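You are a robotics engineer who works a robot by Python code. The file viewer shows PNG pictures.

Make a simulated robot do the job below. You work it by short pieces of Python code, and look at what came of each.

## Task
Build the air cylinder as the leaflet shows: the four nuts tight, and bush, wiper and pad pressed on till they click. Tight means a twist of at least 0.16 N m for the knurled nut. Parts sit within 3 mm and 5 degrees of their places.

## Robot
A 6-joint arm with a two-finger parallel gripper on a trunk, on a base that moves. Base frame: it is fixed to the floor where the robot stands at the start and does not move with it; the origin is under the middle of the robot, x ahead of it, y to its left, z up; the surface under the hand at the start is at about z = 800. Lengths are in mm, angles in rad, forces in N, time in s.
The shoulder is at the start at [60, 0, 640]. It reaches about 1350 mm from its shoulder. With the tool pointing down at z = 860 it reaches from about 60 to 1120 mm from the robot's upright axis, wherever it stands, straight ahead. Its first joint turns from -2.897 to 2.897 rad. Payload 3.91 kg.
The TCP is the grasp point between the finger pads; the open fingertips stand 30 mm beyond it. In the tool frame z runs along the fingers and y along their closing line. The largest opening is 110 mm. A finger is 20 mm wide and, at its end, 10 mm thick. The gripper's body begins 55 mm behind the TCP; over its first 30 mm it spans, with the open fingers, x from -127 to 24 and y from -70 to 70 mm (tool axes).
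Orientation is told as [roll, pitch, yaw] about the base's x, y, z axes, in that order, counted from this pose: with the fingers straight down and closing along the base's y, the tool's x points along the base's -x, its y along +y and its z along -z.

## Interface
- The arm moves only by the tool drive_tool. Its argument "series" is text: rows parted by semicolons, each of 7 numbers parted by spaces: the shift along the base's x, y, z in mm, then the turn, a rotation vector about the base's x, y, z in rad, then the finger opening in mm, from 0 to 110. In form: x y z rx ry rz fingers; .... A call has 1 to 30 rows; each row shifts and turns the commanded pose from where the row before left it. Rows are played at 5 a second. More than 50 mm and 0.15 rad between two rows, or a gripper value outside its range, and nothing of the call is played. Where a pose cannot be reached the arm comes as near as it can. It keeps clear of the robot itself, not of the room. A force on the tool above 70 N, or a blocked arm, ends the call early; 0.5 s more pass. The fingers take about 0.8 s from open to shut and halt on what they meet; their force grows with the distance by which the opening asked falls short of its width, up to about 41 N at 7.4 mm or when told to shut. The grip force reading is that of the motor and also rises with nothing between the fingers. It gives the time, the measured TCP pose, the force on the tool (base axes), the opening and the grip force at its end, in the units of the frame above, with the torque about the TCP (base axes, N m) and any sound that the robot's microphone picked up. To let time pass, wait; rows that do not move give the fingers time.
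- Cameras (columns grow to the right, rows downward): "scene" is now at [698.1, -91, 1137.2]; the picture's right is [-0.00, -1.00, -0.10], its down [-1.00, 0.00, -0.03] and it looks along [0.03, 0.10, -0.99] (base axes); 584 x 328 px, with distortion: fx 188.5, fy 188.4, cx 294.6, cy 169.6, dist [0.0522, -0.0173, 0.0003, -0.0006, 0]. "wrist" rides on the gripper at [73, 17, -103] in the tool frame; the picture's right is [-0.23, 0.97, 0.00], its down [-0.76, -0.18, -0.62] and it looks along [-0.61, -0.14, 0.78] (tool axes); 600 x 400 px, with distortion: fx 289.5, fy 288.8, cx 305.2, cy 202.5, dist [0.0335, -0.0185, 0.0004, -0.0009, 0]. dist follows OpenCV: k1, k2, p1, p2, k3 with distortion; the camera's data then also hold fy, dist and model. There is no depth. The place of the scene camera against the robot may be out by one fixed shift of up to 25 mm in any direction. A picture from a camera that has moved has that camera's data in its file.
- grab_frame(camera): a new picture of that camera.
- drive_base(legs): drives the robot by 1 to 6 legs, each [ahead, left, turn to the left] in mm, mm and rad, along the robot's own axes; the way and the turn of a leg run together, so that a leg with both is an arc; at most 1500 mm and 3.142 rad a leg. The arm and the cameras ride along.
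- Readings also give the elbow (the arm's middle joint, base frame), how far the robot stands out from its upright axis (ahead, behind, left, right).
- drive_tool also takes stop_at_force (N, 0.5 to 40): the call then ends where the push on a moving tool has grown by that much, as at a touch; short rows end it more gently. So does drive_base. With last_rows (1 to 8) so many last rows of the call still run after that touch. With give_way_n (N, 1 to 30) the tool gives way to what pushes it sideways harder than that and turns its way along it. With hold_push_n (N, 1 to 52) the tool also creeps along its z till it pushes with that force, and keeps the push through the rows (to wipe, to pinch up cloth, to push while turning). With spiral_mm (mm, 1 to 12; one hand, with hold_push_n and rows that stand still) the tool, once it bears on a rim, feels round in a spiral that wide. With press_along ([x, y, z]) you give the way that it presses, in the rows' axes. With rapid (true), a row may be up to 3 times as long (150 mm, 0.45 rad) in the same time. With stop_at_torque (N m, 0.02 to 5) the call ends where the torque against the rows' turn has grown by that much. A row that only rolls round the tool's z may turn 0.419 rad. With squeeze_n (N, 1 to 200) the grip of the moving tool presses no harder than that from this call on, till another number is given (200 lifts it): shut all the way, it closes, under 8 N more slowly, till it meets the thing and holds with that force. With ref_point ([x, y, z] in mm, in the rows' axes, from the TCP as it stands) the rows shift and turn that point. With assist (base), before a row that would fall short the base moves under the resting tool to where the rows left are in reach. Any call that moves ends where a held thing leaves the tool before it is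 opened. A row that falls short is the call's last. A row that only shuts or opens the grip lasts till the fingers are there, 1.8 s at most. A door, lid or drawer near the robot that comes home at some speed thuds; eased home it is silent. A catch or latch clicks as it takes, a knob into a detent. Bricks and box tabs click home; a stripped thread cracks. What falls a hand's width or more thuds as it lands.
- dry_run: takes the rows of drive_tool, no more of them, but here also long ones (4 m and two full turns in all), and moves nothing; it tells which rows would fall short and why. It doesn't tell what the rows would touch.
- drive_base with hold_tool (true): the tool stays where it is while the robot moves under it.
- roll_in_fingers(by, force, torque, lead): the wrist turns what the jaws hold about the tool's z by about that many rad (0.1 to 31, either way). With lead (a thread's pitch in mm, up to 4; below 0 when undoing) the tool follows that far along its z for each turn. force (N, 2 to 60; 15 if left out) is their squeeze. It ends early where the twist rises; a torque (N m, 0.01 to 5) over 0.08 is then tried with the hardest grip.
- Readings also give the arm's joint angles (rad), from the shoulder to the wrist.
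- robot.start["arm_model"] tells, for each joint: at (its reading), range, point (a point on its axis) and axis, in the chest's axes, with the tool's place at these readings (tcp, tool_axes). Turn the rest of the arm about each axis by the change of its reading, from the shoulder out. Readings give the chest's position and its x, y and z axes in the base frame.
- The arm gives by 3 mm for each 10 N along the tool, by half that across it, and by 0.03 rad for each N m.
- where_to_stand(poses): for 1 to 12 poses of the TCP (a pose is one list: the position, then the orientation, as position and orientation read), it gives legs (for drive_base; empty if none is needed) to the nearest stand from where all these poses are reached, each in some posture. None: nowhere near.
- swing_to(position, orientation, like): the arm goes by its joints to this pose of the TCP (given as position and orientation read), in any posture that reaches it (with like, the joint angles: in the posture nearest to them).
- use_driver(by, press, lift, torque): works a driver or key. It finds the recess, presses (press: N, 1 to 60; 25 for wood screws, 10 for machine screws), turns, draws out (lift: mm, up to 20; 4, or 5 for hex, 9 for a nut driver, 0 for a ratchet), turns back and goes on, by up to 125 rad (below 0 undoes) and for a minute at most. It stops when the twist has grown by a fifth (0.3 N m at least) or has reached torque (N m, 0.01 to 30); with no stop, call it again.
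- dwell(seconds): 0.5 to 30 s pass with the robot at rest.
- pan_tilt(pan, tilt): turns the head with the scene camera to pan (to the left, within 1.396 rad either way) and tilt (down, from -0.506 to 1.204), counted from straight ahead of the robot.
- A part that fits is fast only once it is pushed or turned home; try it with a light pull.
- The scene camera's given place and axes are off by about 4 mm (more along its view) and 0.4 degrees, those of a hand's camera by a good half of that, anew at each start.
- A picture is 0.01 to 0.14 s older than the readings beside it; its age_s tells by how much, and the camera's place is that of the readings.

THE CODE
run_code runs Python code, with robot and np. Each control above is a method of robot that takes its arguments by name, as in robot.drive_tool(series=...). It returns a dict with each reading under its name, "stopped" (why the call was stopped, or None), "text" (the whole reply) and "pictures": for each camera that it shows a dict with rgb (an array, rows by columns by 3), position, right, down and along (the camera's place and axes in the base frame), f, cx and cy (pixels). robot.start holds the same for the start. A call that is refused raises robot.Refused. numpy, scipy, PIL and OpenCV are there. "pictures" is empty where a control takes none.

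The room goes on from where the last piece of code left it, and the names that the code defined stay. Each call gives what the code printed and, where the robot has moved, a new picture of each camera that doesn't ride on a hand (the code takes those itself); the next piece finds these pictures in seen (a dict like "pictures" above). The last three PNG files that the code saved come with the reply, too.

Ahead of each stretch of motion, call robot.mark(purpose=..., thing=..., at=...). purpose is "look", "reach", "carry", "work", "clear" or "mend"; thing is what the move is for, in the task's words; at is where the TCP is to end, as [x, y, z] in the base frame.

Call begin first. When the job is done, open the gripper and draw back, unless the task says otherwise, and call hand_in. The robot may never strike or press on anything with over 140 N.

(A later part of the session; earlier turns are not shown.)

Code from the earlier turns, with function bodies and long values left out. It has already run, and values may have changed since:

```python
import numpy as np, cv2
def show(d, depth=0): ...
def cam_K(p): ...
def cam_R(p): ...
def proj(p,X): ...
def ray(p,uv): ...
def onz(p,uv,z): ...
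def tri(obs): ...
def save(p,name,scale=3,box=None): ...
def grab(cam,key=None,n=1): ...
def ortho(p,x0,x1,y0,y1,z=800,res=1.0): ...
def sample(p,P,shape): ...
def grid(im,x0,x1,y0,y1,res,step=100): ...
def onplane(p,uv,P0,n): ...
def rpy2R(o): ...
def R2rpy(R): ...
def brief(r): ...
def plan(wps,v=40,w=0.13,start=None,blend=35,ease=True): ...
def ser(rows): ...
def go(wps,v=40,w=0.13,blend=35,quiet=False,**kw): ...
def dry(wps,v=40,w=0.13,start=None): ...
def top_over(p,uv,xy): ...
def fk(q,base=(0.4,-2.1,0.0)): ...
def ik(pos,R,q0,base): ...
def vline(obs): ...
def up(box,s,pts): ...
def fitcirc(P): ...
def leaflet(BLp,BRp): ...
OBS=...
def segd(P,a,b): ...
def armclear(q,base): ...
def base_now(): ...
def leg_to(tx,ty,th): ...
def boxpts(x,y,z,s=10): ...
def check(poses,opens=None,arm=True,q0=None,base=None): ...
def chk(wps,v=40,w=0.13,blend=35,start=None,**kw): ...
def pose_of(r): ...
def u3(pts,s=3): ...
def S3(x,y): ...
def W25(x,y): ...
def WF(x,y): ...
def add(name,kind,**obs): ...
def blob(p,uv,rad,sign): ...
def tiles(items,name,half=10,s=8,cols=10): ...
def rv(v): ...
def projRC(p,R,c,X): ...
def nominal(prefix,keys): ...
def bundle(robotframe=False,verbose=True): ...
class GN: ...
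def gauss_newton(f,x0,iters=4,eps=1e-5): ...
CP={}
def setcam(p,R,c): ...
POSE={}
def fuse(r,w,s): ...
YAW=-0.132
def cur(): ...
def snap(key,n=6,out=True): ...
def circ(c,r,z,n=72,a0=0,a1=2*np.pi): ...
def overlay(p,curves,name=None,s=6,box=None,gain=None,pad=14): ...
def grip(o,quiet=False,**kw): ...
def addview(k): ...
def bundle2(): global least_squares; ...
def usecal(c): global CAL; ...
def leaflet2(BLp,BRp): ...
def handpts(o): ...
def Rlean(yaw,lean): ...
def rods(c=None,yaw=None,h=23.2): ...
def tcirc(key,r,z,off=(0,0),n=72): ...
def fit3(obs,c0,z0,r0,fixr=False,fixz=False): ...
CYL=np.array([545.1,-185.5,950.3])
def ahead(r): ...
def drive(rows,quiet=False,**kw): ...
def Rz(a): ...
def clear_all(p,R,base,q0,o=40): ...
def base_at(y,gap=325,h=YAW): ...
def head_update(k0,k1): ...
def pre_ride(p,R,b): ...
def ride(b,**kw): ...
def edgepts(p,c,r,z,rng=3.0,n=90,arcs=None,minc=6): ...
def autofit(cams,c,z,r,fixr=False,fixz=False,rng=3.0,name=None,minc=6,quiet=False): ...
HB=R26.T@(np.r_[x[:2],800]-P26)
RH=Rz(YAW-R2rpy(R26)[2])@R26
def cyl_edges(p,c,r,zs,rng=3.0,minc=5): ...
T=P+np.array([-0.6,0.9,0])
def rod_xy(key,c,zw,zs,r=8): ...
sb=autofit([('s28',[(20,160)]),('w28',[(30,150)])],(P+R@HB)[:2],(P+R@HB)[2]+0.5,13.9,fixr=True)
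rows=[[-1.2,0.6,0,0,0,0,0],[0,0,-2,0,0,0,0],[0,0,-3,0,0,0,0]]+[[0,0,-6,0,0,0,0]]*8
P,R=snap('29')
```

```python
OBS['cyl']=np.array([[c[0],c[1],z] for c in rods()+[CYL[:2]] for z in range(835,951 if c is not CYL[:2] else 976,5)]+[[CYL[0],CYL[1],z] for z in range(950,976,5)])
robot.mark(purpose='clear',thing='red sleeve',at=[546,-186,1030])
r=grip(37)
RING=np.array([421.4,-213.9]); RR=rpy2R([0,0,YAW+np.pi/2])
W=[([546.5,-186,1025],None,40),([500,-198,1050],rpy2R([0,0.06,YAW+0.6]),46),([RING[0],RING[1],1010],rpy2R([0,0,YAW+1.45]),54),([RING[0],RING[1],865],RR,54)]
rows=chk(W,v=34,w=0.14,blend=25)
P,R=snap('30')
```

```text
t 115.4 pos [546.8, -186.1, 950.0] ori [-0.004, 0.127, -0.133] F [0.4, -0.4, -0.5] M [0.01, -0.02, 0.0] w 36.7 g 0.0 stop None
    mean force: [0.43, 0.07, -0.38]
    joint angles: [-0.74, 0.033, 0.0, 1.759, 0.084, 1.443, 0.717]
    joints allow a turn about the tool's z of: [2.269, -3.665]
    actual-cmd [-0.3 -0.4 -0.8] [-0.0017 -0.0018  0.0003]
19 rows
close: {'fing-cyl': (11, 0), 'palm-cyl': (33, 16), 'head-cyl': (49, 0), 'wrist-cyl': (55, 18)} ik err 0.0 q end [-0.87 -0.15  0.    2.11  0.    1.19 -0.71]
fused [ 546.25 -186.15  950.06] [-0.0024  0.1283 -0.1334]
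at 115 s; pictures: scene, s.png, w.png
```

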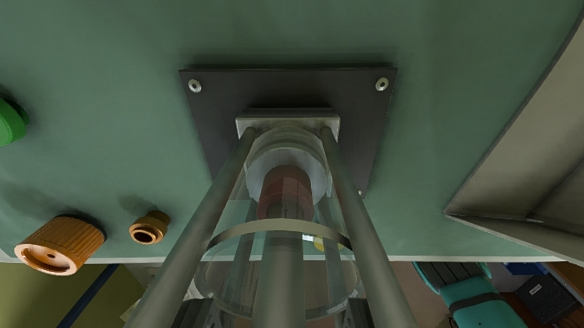

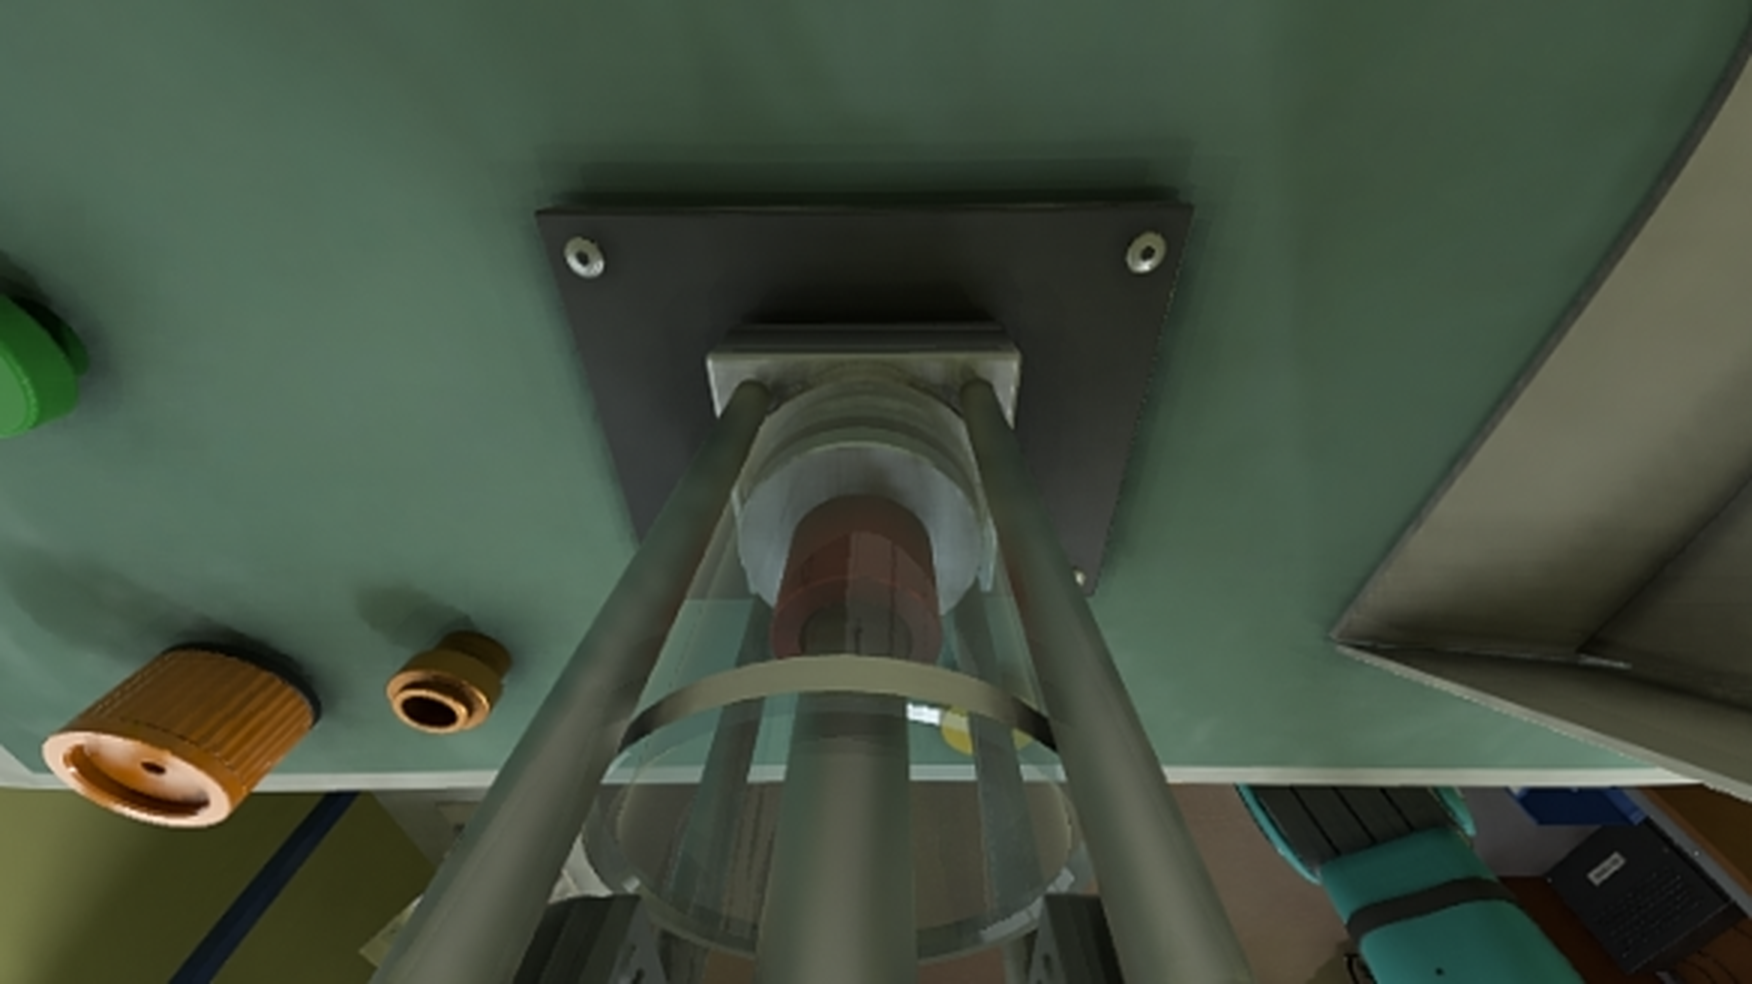

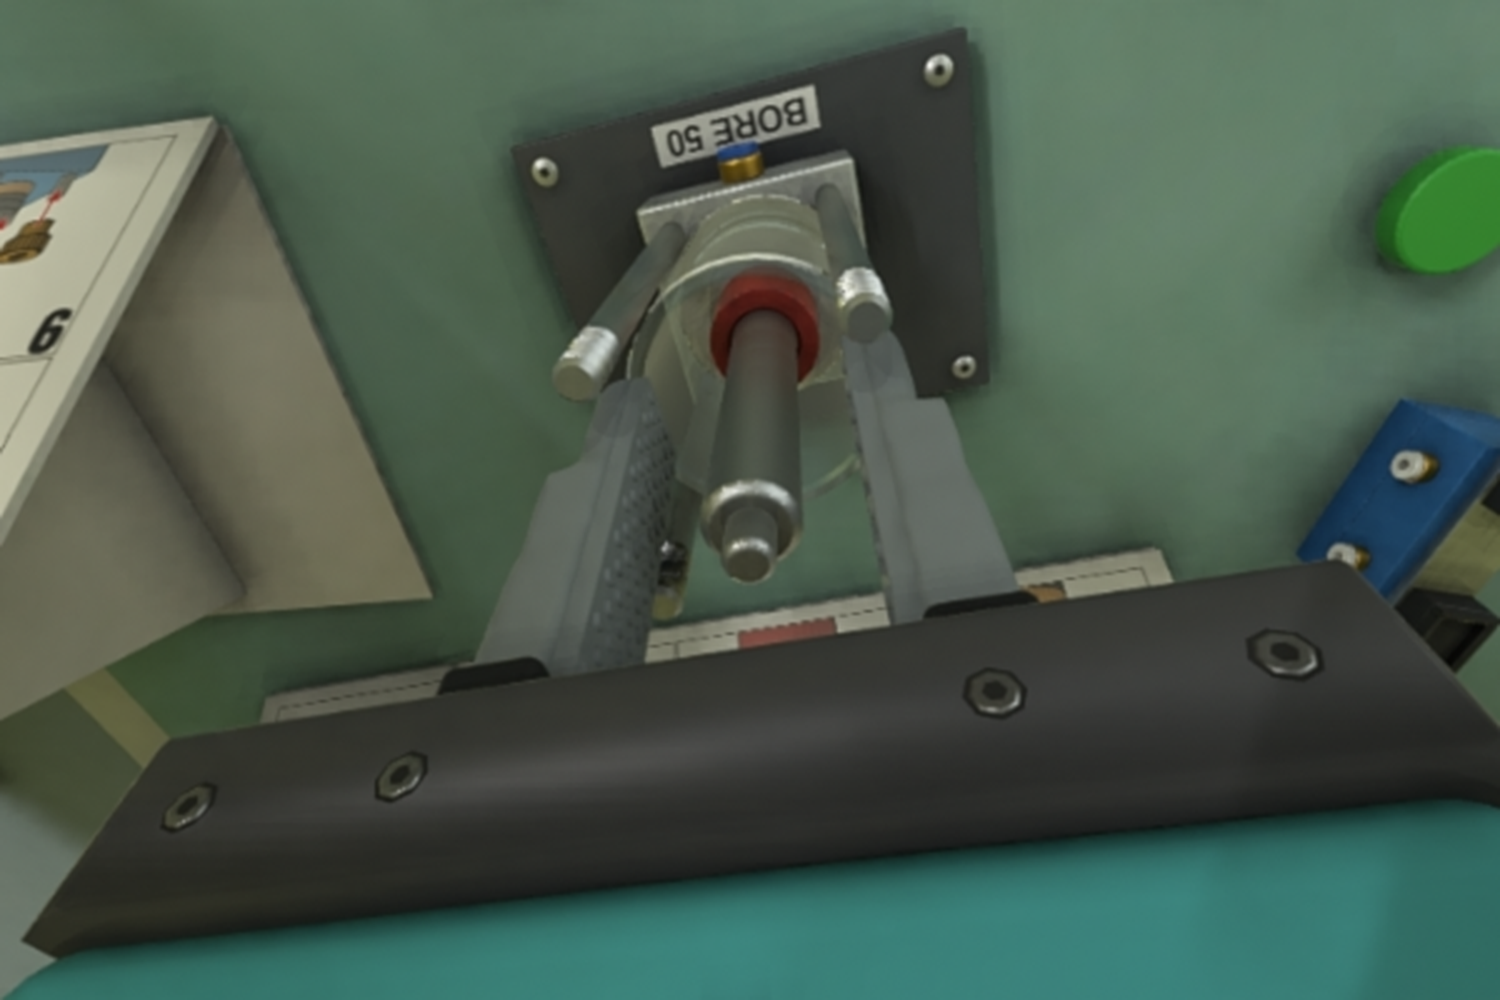

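```python
robot.mark(purpose='reach',thing='yellow ring',at=[421.4,-213.9,832])
r=go(W,v=34,w=0.14,blend=25)
P,R=snap('31')
x=autofit([('s31',[(170,10)]),('w31',[(170,10)])],RING,808,19.7,name='a.png')
```

```text
t 119.7 pos [419.8, -213.5, 866.0] ori [0.007, -0.004, 1.439] F [0.6, -0.2, 0.3] M [-0.03, 0.0, 0.01] w 54.6 g 0.0 stop None
    joint angles: [-0.874, -0.159, 0.0, 2.112, 0.007, 1.19, -0.709]
    joints allow a turn about the tool's z of: [3.665, -2.269]
    actual-cmd [-2.5 -0.1  0.3] [ 0.0056  0.0065 -0.0001]
fused [ 420.19 -213.4   865.47] [ 0.0068 -0.0025  1.44  ]
fit [ 421.84 -213.46  809.42   18.75] med 0.06 [52, 50]
at 120 s; pictures: scene, s.png, w.png, a.png
```

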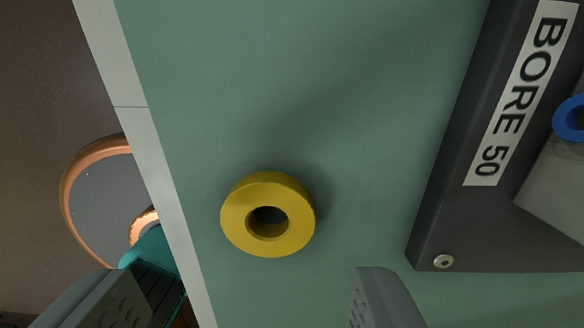

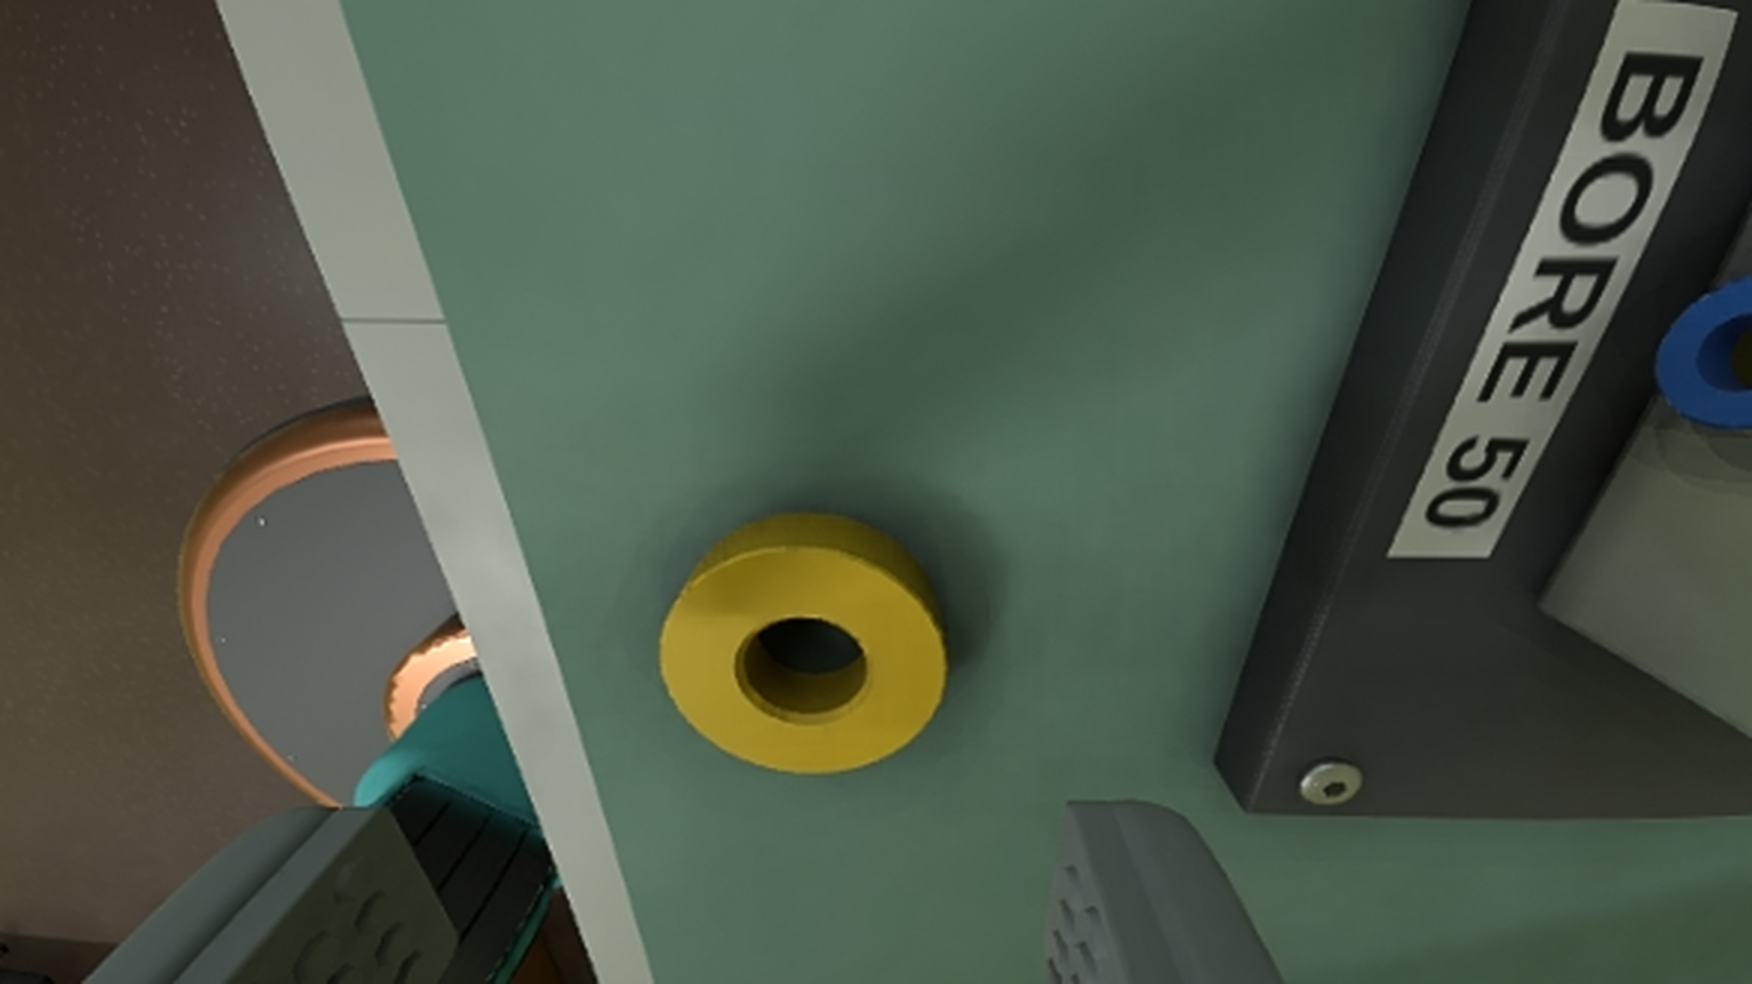

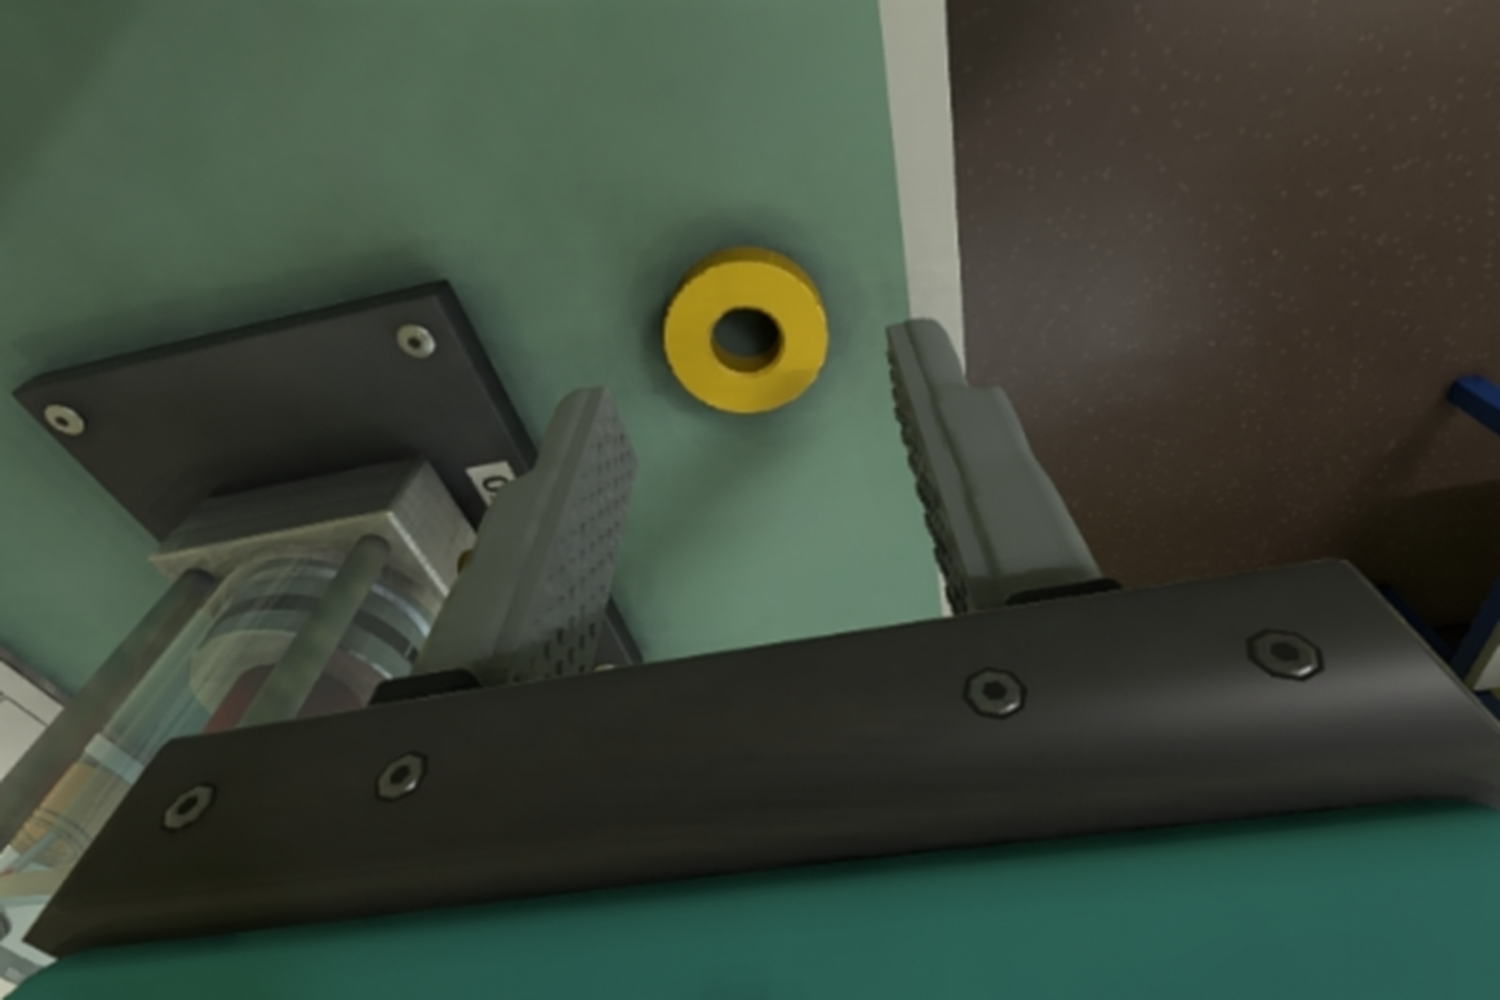

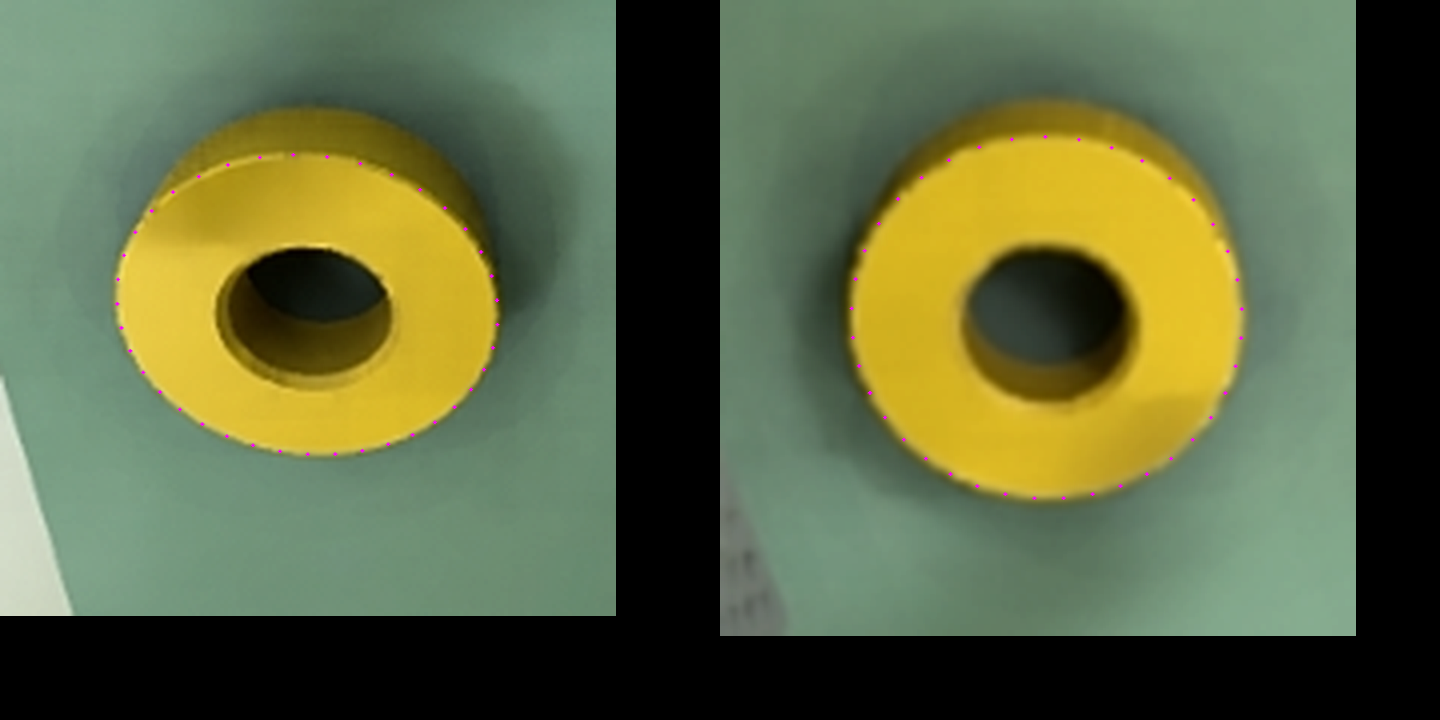

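```python
RG=x.copy()
r=go([([RG[0],RG[1],833.5],RR,50)],v=8,stop_at_force=5)
r=grip(0,squeeze_n=25)
P,R=snap('32'); x=autofit([('w32',[(60,120),(220,320)])],RG,RG[2],RG[3],fixr=True,fixz=True,name='a.png'); HB=R.T@(np.r_[x[:2],800]-P); print(HB)
```

```text
t 121.7 pos [421.4, -212.4, 834.1] ori [-0.007, 0.001, 1.441] F [0.3, -0.5, 0.0] M [0.04, 0.01, -0.01] w 50.1 g 0.1 stop None
    joint angles: [-0.878, -0.141, 0.0, 2.155, -0.007, 1.122, -0.7]
    joints allow a turn about the tool's z of: [3.665, -2.269]
    actual-cmd [-2.5  1.1  0.3] [ 0.0022 -0.0003  0.0031]
t 122.8 pos [421.8, -214.2, 833.9] ori [-0.003, 0.001, 1.441] F [0.3, -0.4, 0.4] M [0.01, -0.02, -0.01] w 36.6 g 23.2 stop None
    mean force: [0.12, 0.19, 0.27]
    joint angles: [-0.876, -0.14, 0.0, 2.154, -0.007, 1.126, -0.703]
    joints allow a turn about the tool's z of: [3.665, -2.269]
    actual-cmd [-2.1 -0.7  0.1] [0.0027 0.0036 0.0031]
fused [ 422.64 -214.13  834.11] [-0.0037  0.0029  1.4405]
fit [ 422.72 -213.99  809.42   18.75] med 0.11 [36]
[-0.24977847  0.06610626 34.1055418 ]
at 123 s; pictures: scene, s.png, w.png, a.png
```

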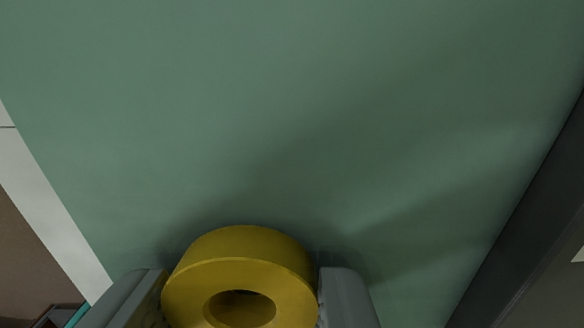

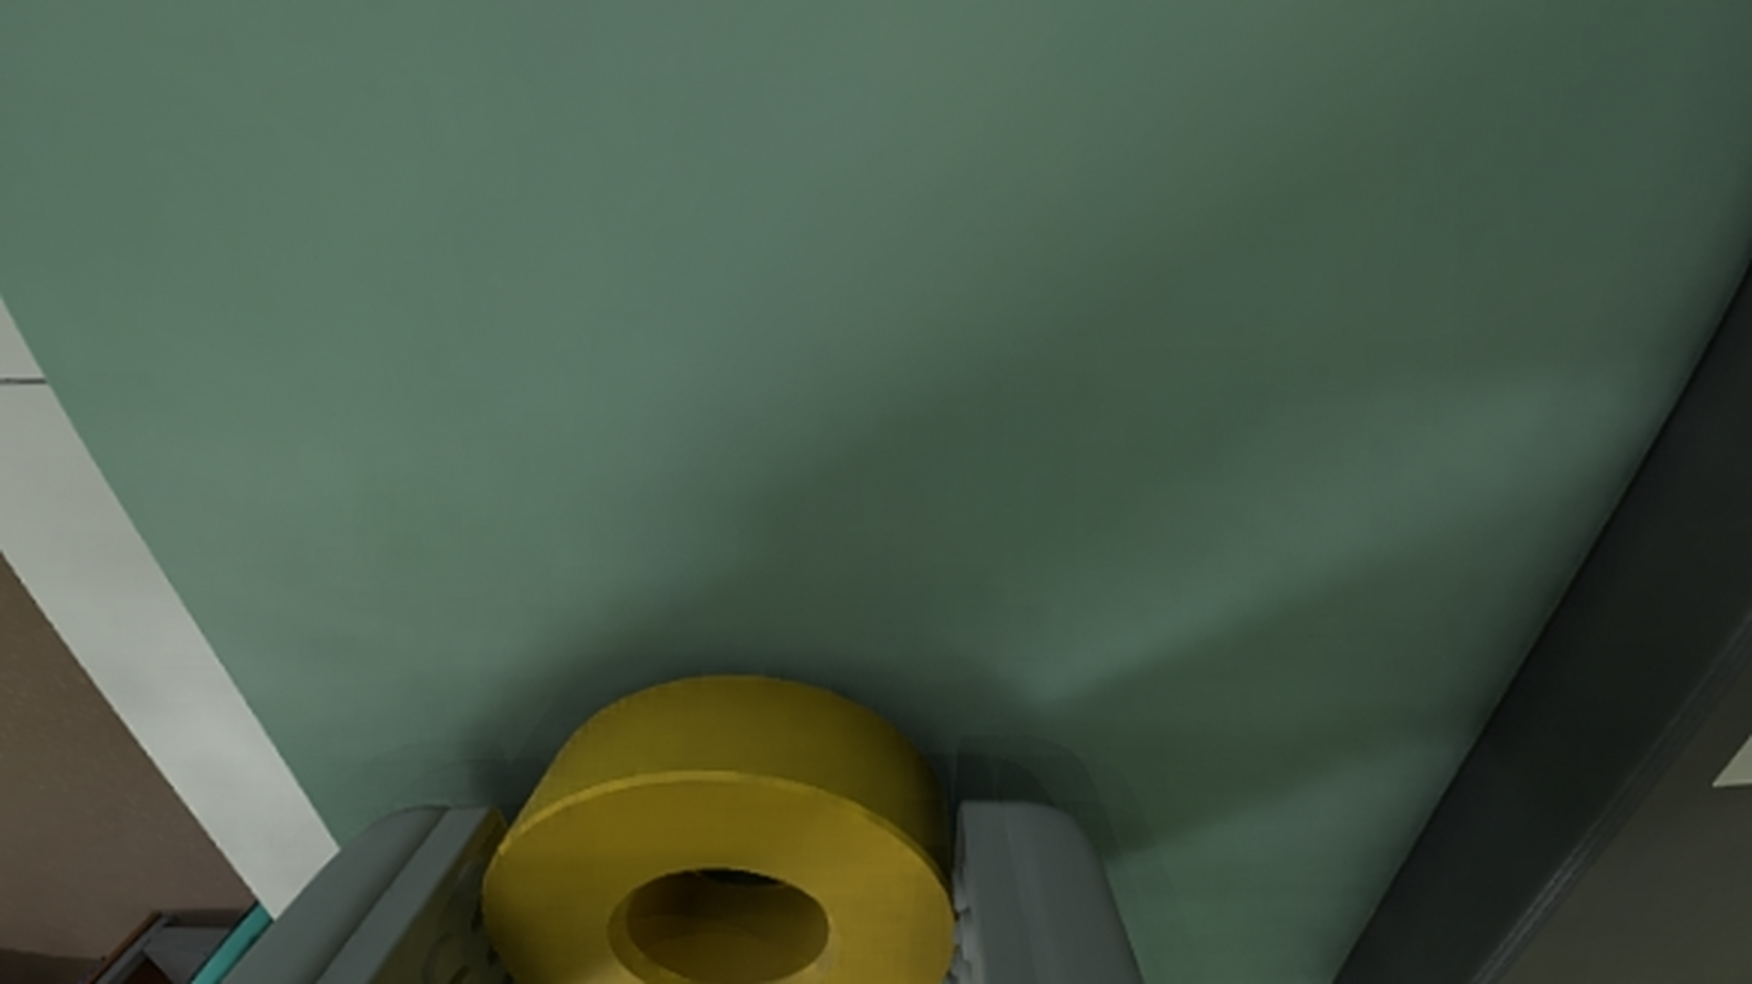

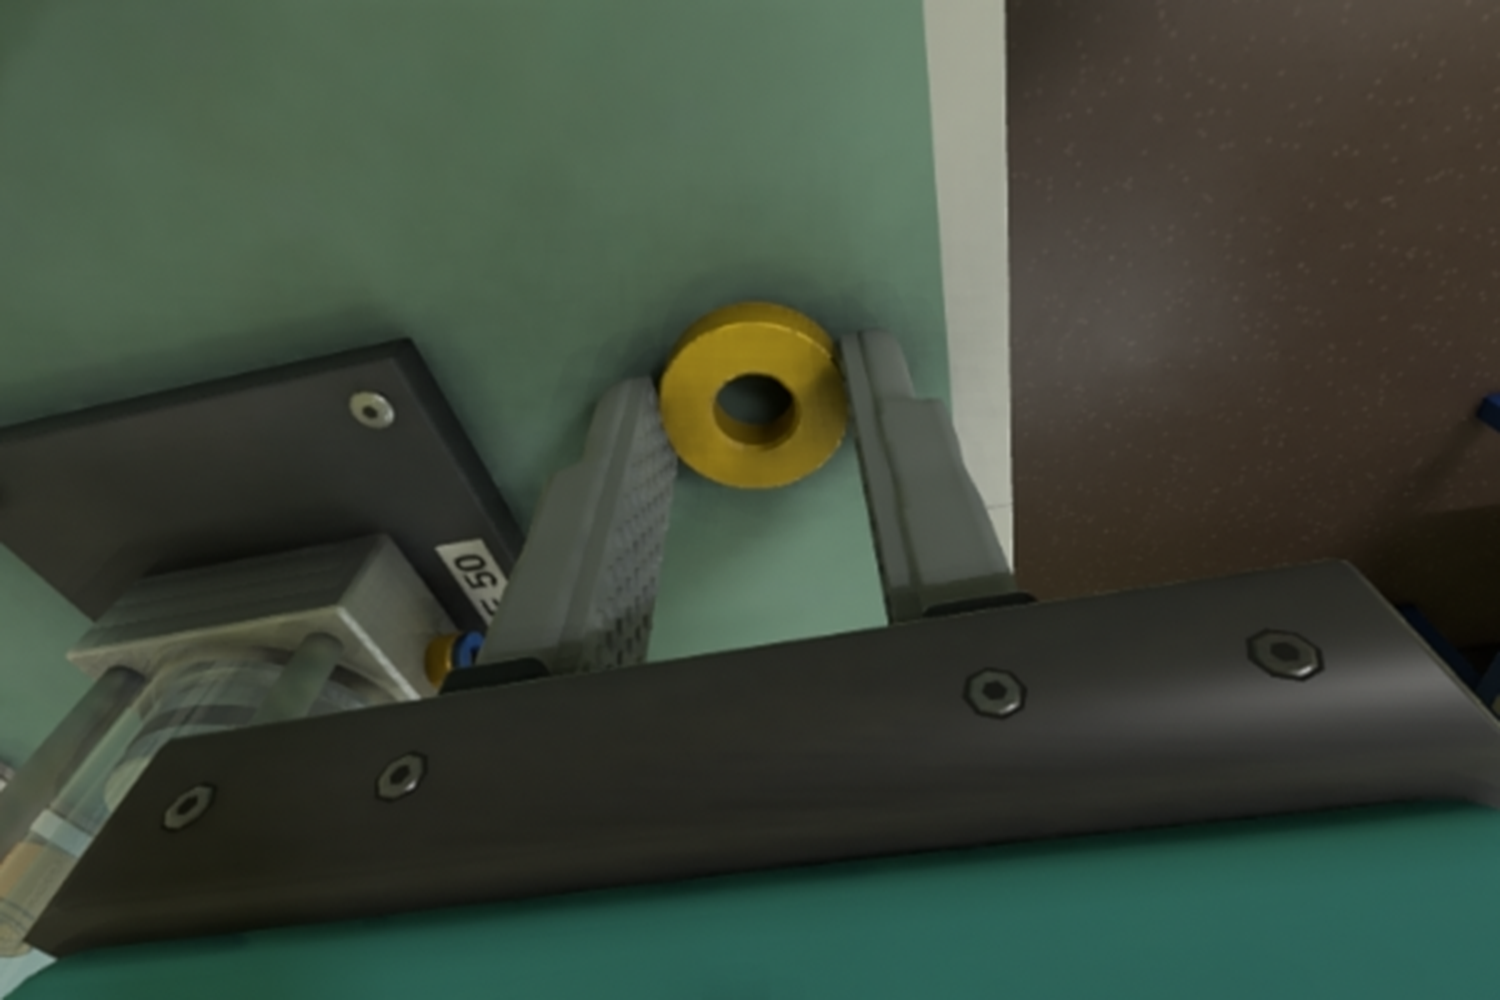

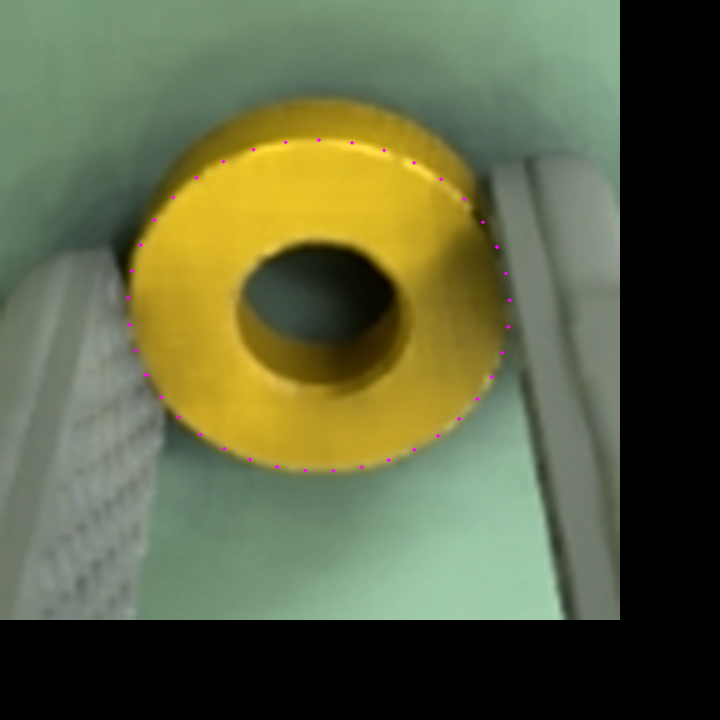

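```python
P32,R32,_=POSE['32']; RH=RR; RODXY=np.array([544.7,-184.9])
HP=np.r_[RODXY,968.5]-RH@HB; print(HP)
W=[([422,-213,1010],RH),([470,-202,1045],RH),(HP+[0,0,45],RH),(HP+[0,0,18],RH)]
rows=chk(W,v=34,blend=25)
robot.mark(purpose='carry',thing='yellow ring',at=HP.round(1).tolist())
r=go(W,v=34,blend=25)
P,R=snap('33',out=False); print('ring bottom',P+R@HB)
r=go([(HP,RH)],v=5,stop_at_force=4)
P,R=snap('34'); print('ring bottom',P+R@HB)
```

```text
[ 544.73265608 -185.15630627 1002.6055418 ]
12 rows
close: {'fing-cyl': (15, 11), 'palm-cyl': (32, 0), 'head-cyl': (54, 0), 'wrist-cyl': (52, 0), 'ARM-cyl': (51, 0)} ik err 0.0 q end [-0.76 -0.    0.    1.67  0.    1.47 -0.81]
t 125.8 pos [544.4, -185.0, 1018.6] ori [0.0, 0.0, 1.44] F [0.0, 0.0, -0.2] M [0.02, 0.0, -0.02] w 36.6 g 23.9 stop None
    joint angles: [-0.773, -0.009, 0.0, 1.677, -0.003, 1.473, -0.808]
    joints allow a turn about the tool's z of: [3.665, -2.094]
    actual-cmd [-1.6 -0.5 -1.7] [0.0007 0.0032 0.0038]
fused [ 545.   -184.6  1018.96] [-8.0000e-04  2.5000e-03  1.4402e+00]
ring bottom [ 544.97914294 -184.43500462  984.85135153]
t 127.4 pos [544.6, -184.2, 1002.5] ori [0.0, 0.0, 1.44] F [-0.4, 0.4, 0.3] M [0.02, 0.04, -0.02] w 36.6 g 24.0 stop None
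    joint angles: [-0.773, -0.007, 0.0, 1.705, -0.003, 1.443, -0.808]
    joints allow a turn about the tool's z of: [3.665, -2.094]
    actual-cmd [-1.1  0.9 -1.4] [-0.0019  0.0027  0.0052]
fused [ 545.33 -184.61 1002.53] [-8.0000e-04  2.0000e-03  1.4402e+00]
ring bottom [ 545.31574712 -184.42651092  968.42075429]
at 127 s; pictures: scene, s.png, w.png
```

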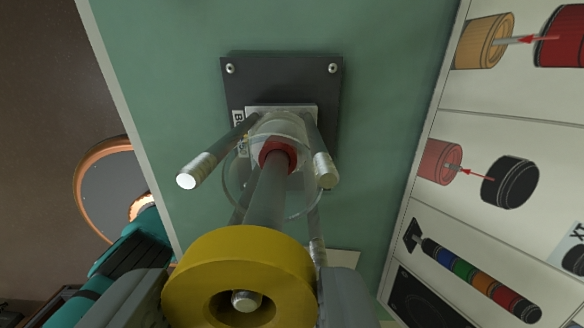

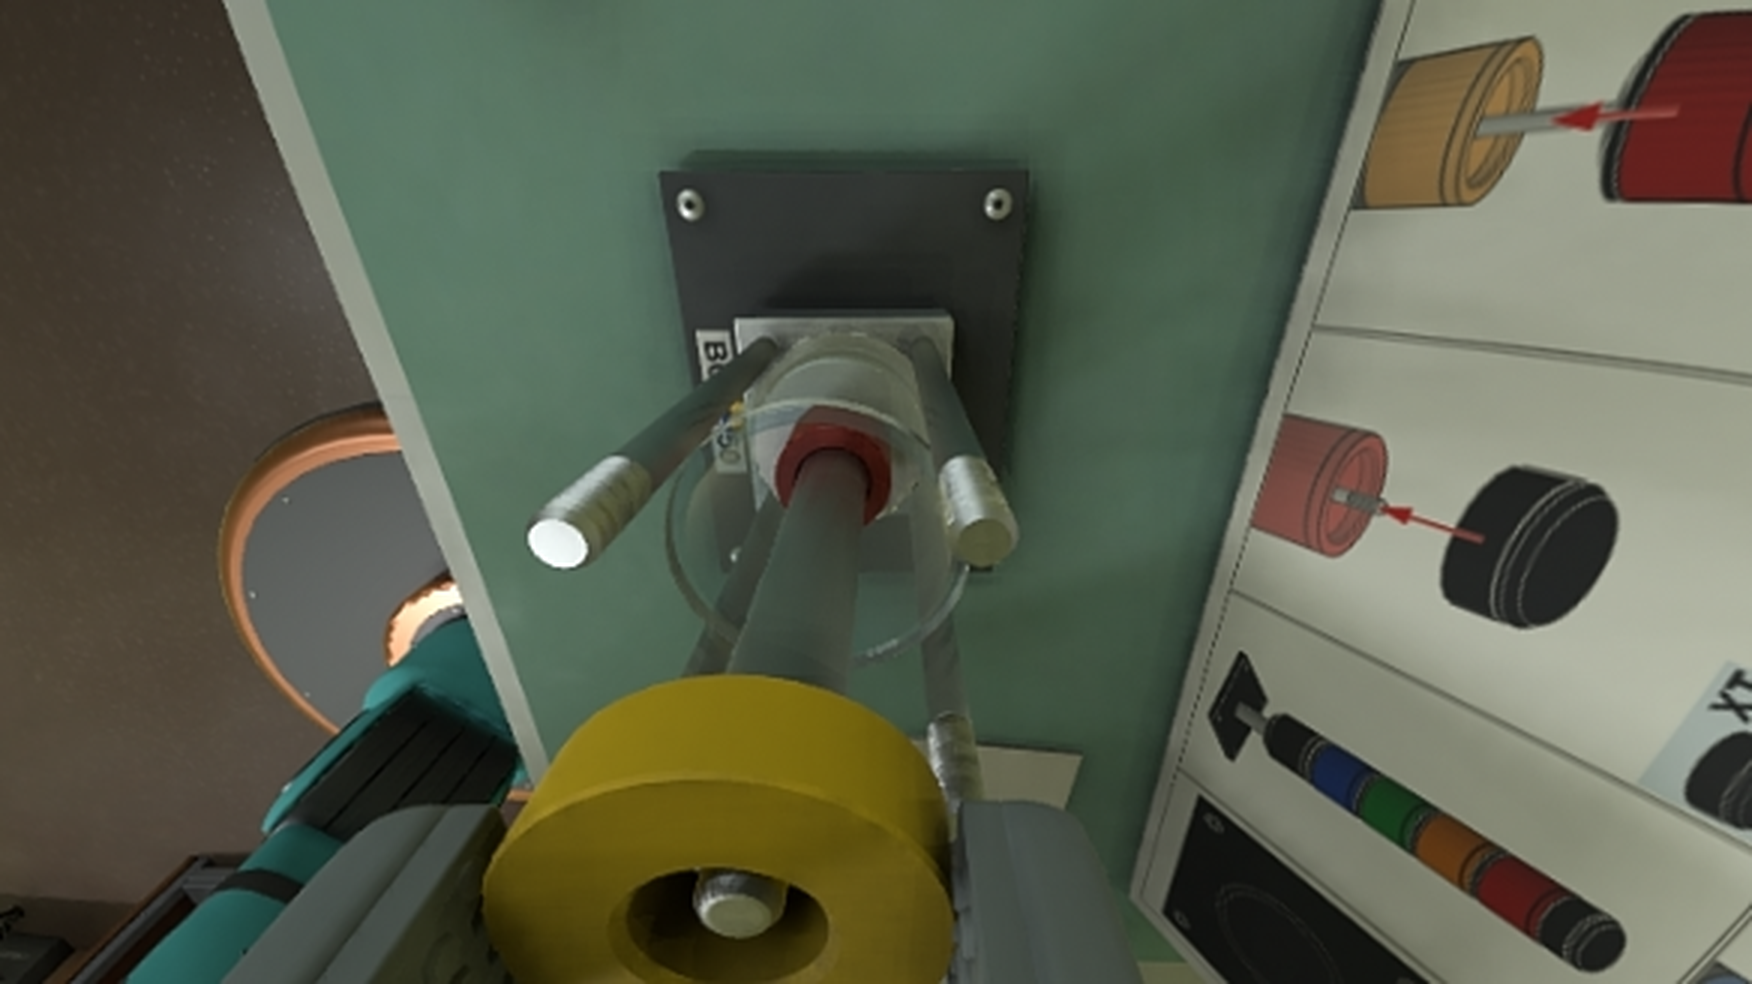

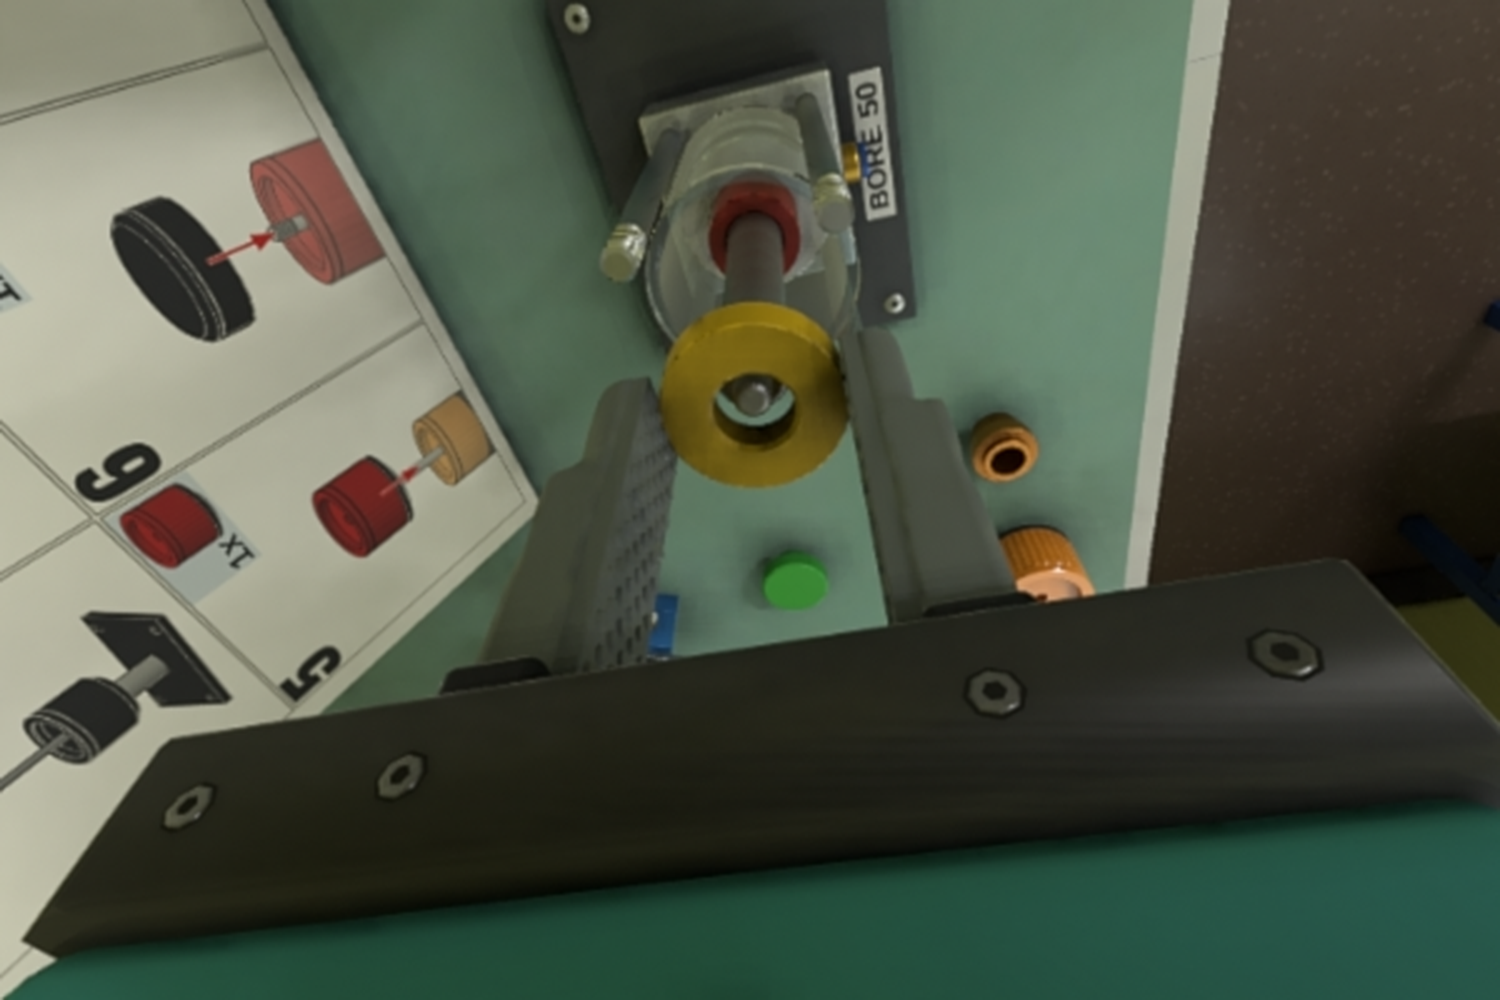

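```python
print('tip',tri([(CP['s34'],S3(735,916)),(CP['w34'],W25(755,397))]))
t=autofit([('s34',[(180,0)]),('w34',[(180,0)])],[545,-185.3],974,4,name='a.png',rng=2.5)
h=autofit([('s34',[(30,150)]),('w34',[(30,150)])],(P+R@HB)[:2],978,8.6,name='b.png',rng=2)
o=autofit([('s34',[(30,150)]),('w34',[(210,330),(50,130)])],(P+R@HB)[:2],977.8,18.75,rng=2)
print(rod_xy('34',[545,-185],np.arange(905,940,3),np.arange(925,950,3)))
```

```text
tip (array([ 544.76599991, -186.06101015,  975.08458926]), [0.2, 0.2])
fit [ 545.18 -185.43  974.86    3.99] med 0.09 [44, 45]
fit [ 545.27 -184.23  977.57    8.56] med 0.06 [23, 28]
fit [ 545.51 -184.26  977.98   18.37] med 0.04 [21, 41]
   w34 [-0.93  0.36] 7.65 -8.56
   s34 [ 0.93 -0.37] 8.25 -7.82
[ 545.3261601  -185.07156825]
at 127 s; pictures: a.png, b.png
```

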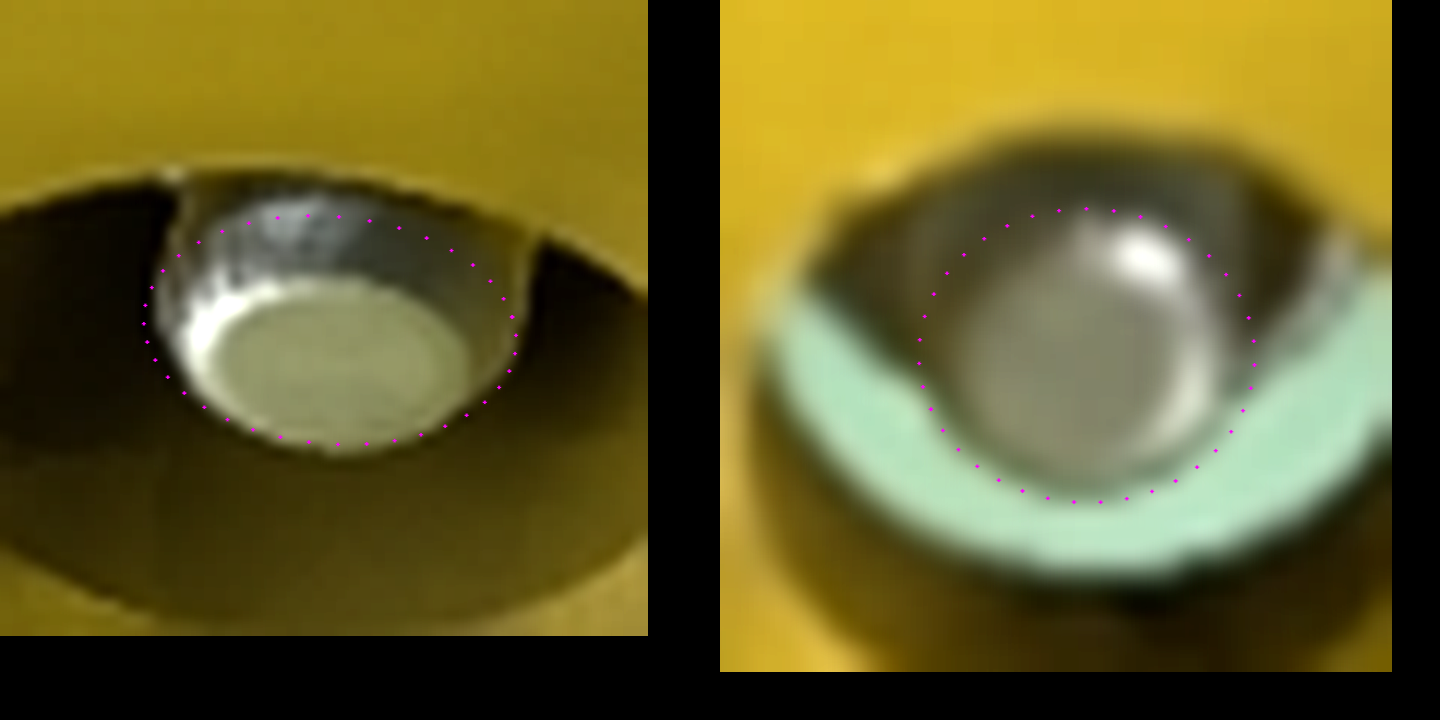

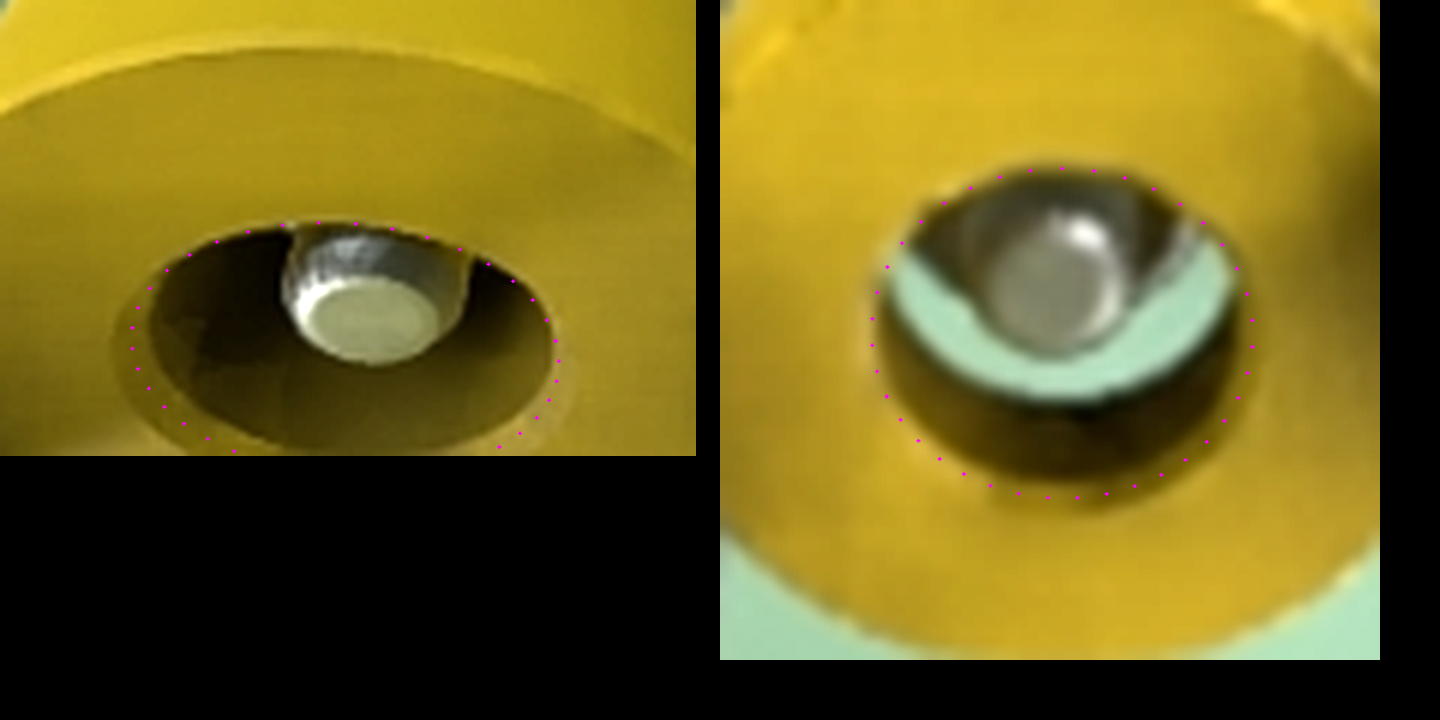

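```python
r=drive([[-0.3,-1.7,-0.7,0,0,0,0]],stop_at_force=4)
P,R=snap('35',out=False)
def tipfit(key,c,name=None,z=975.1):
    return autofit([('s'+key,None),('w'+key,None)],c,z,2.6,rng=2.0,name=name,minc=3)
t=tipfit('35',[544.9,-185.9],'a.png'); t0=tipfit('34',[544.9,-185.9])
h=autofit([('s35',[(30,150)]),('w35',[(30,150)])],(P+R@HB)[:2],(P+R@HB)[2]+9.2,8.6,rng=2); print('offset',(t-h)[:2])
```

```text
t 128.0 pos [544.4, -185.9, 1001.6] ori [0.0, 0.0, 1.44] F [0.1, -0.1, 0.6] M [-0.03, 0.02, 0.01] w 36.6 g 23.7 stop None
    joint angles: [-0.771, -0.007, 0.0, 1.705, -0.002, 1.443, -0.81]
    joints allow a turn about the tool's z of: [3.665, -2.094]
    actual-cmd [-1.   0.9 -1.6] [-0.0019  0.0027  0.0052]
fused [ 545.35 -186.18 1002.25] [5.00e-04 2.20e-03 1.44e+00]
fit [ 544.56 -185.59  975.71    3.05] med 0.07 [89, 62]
fit [ 544.9  -186.08  975.07    3.07] med 0.08 [90, 65]
fit [ 545.31 -185.79  977.36    8.62] med 0.07 [23, 28]
offset [-0.74398646  0.20356945]
at 128 s; pictures: scene, a.png
```

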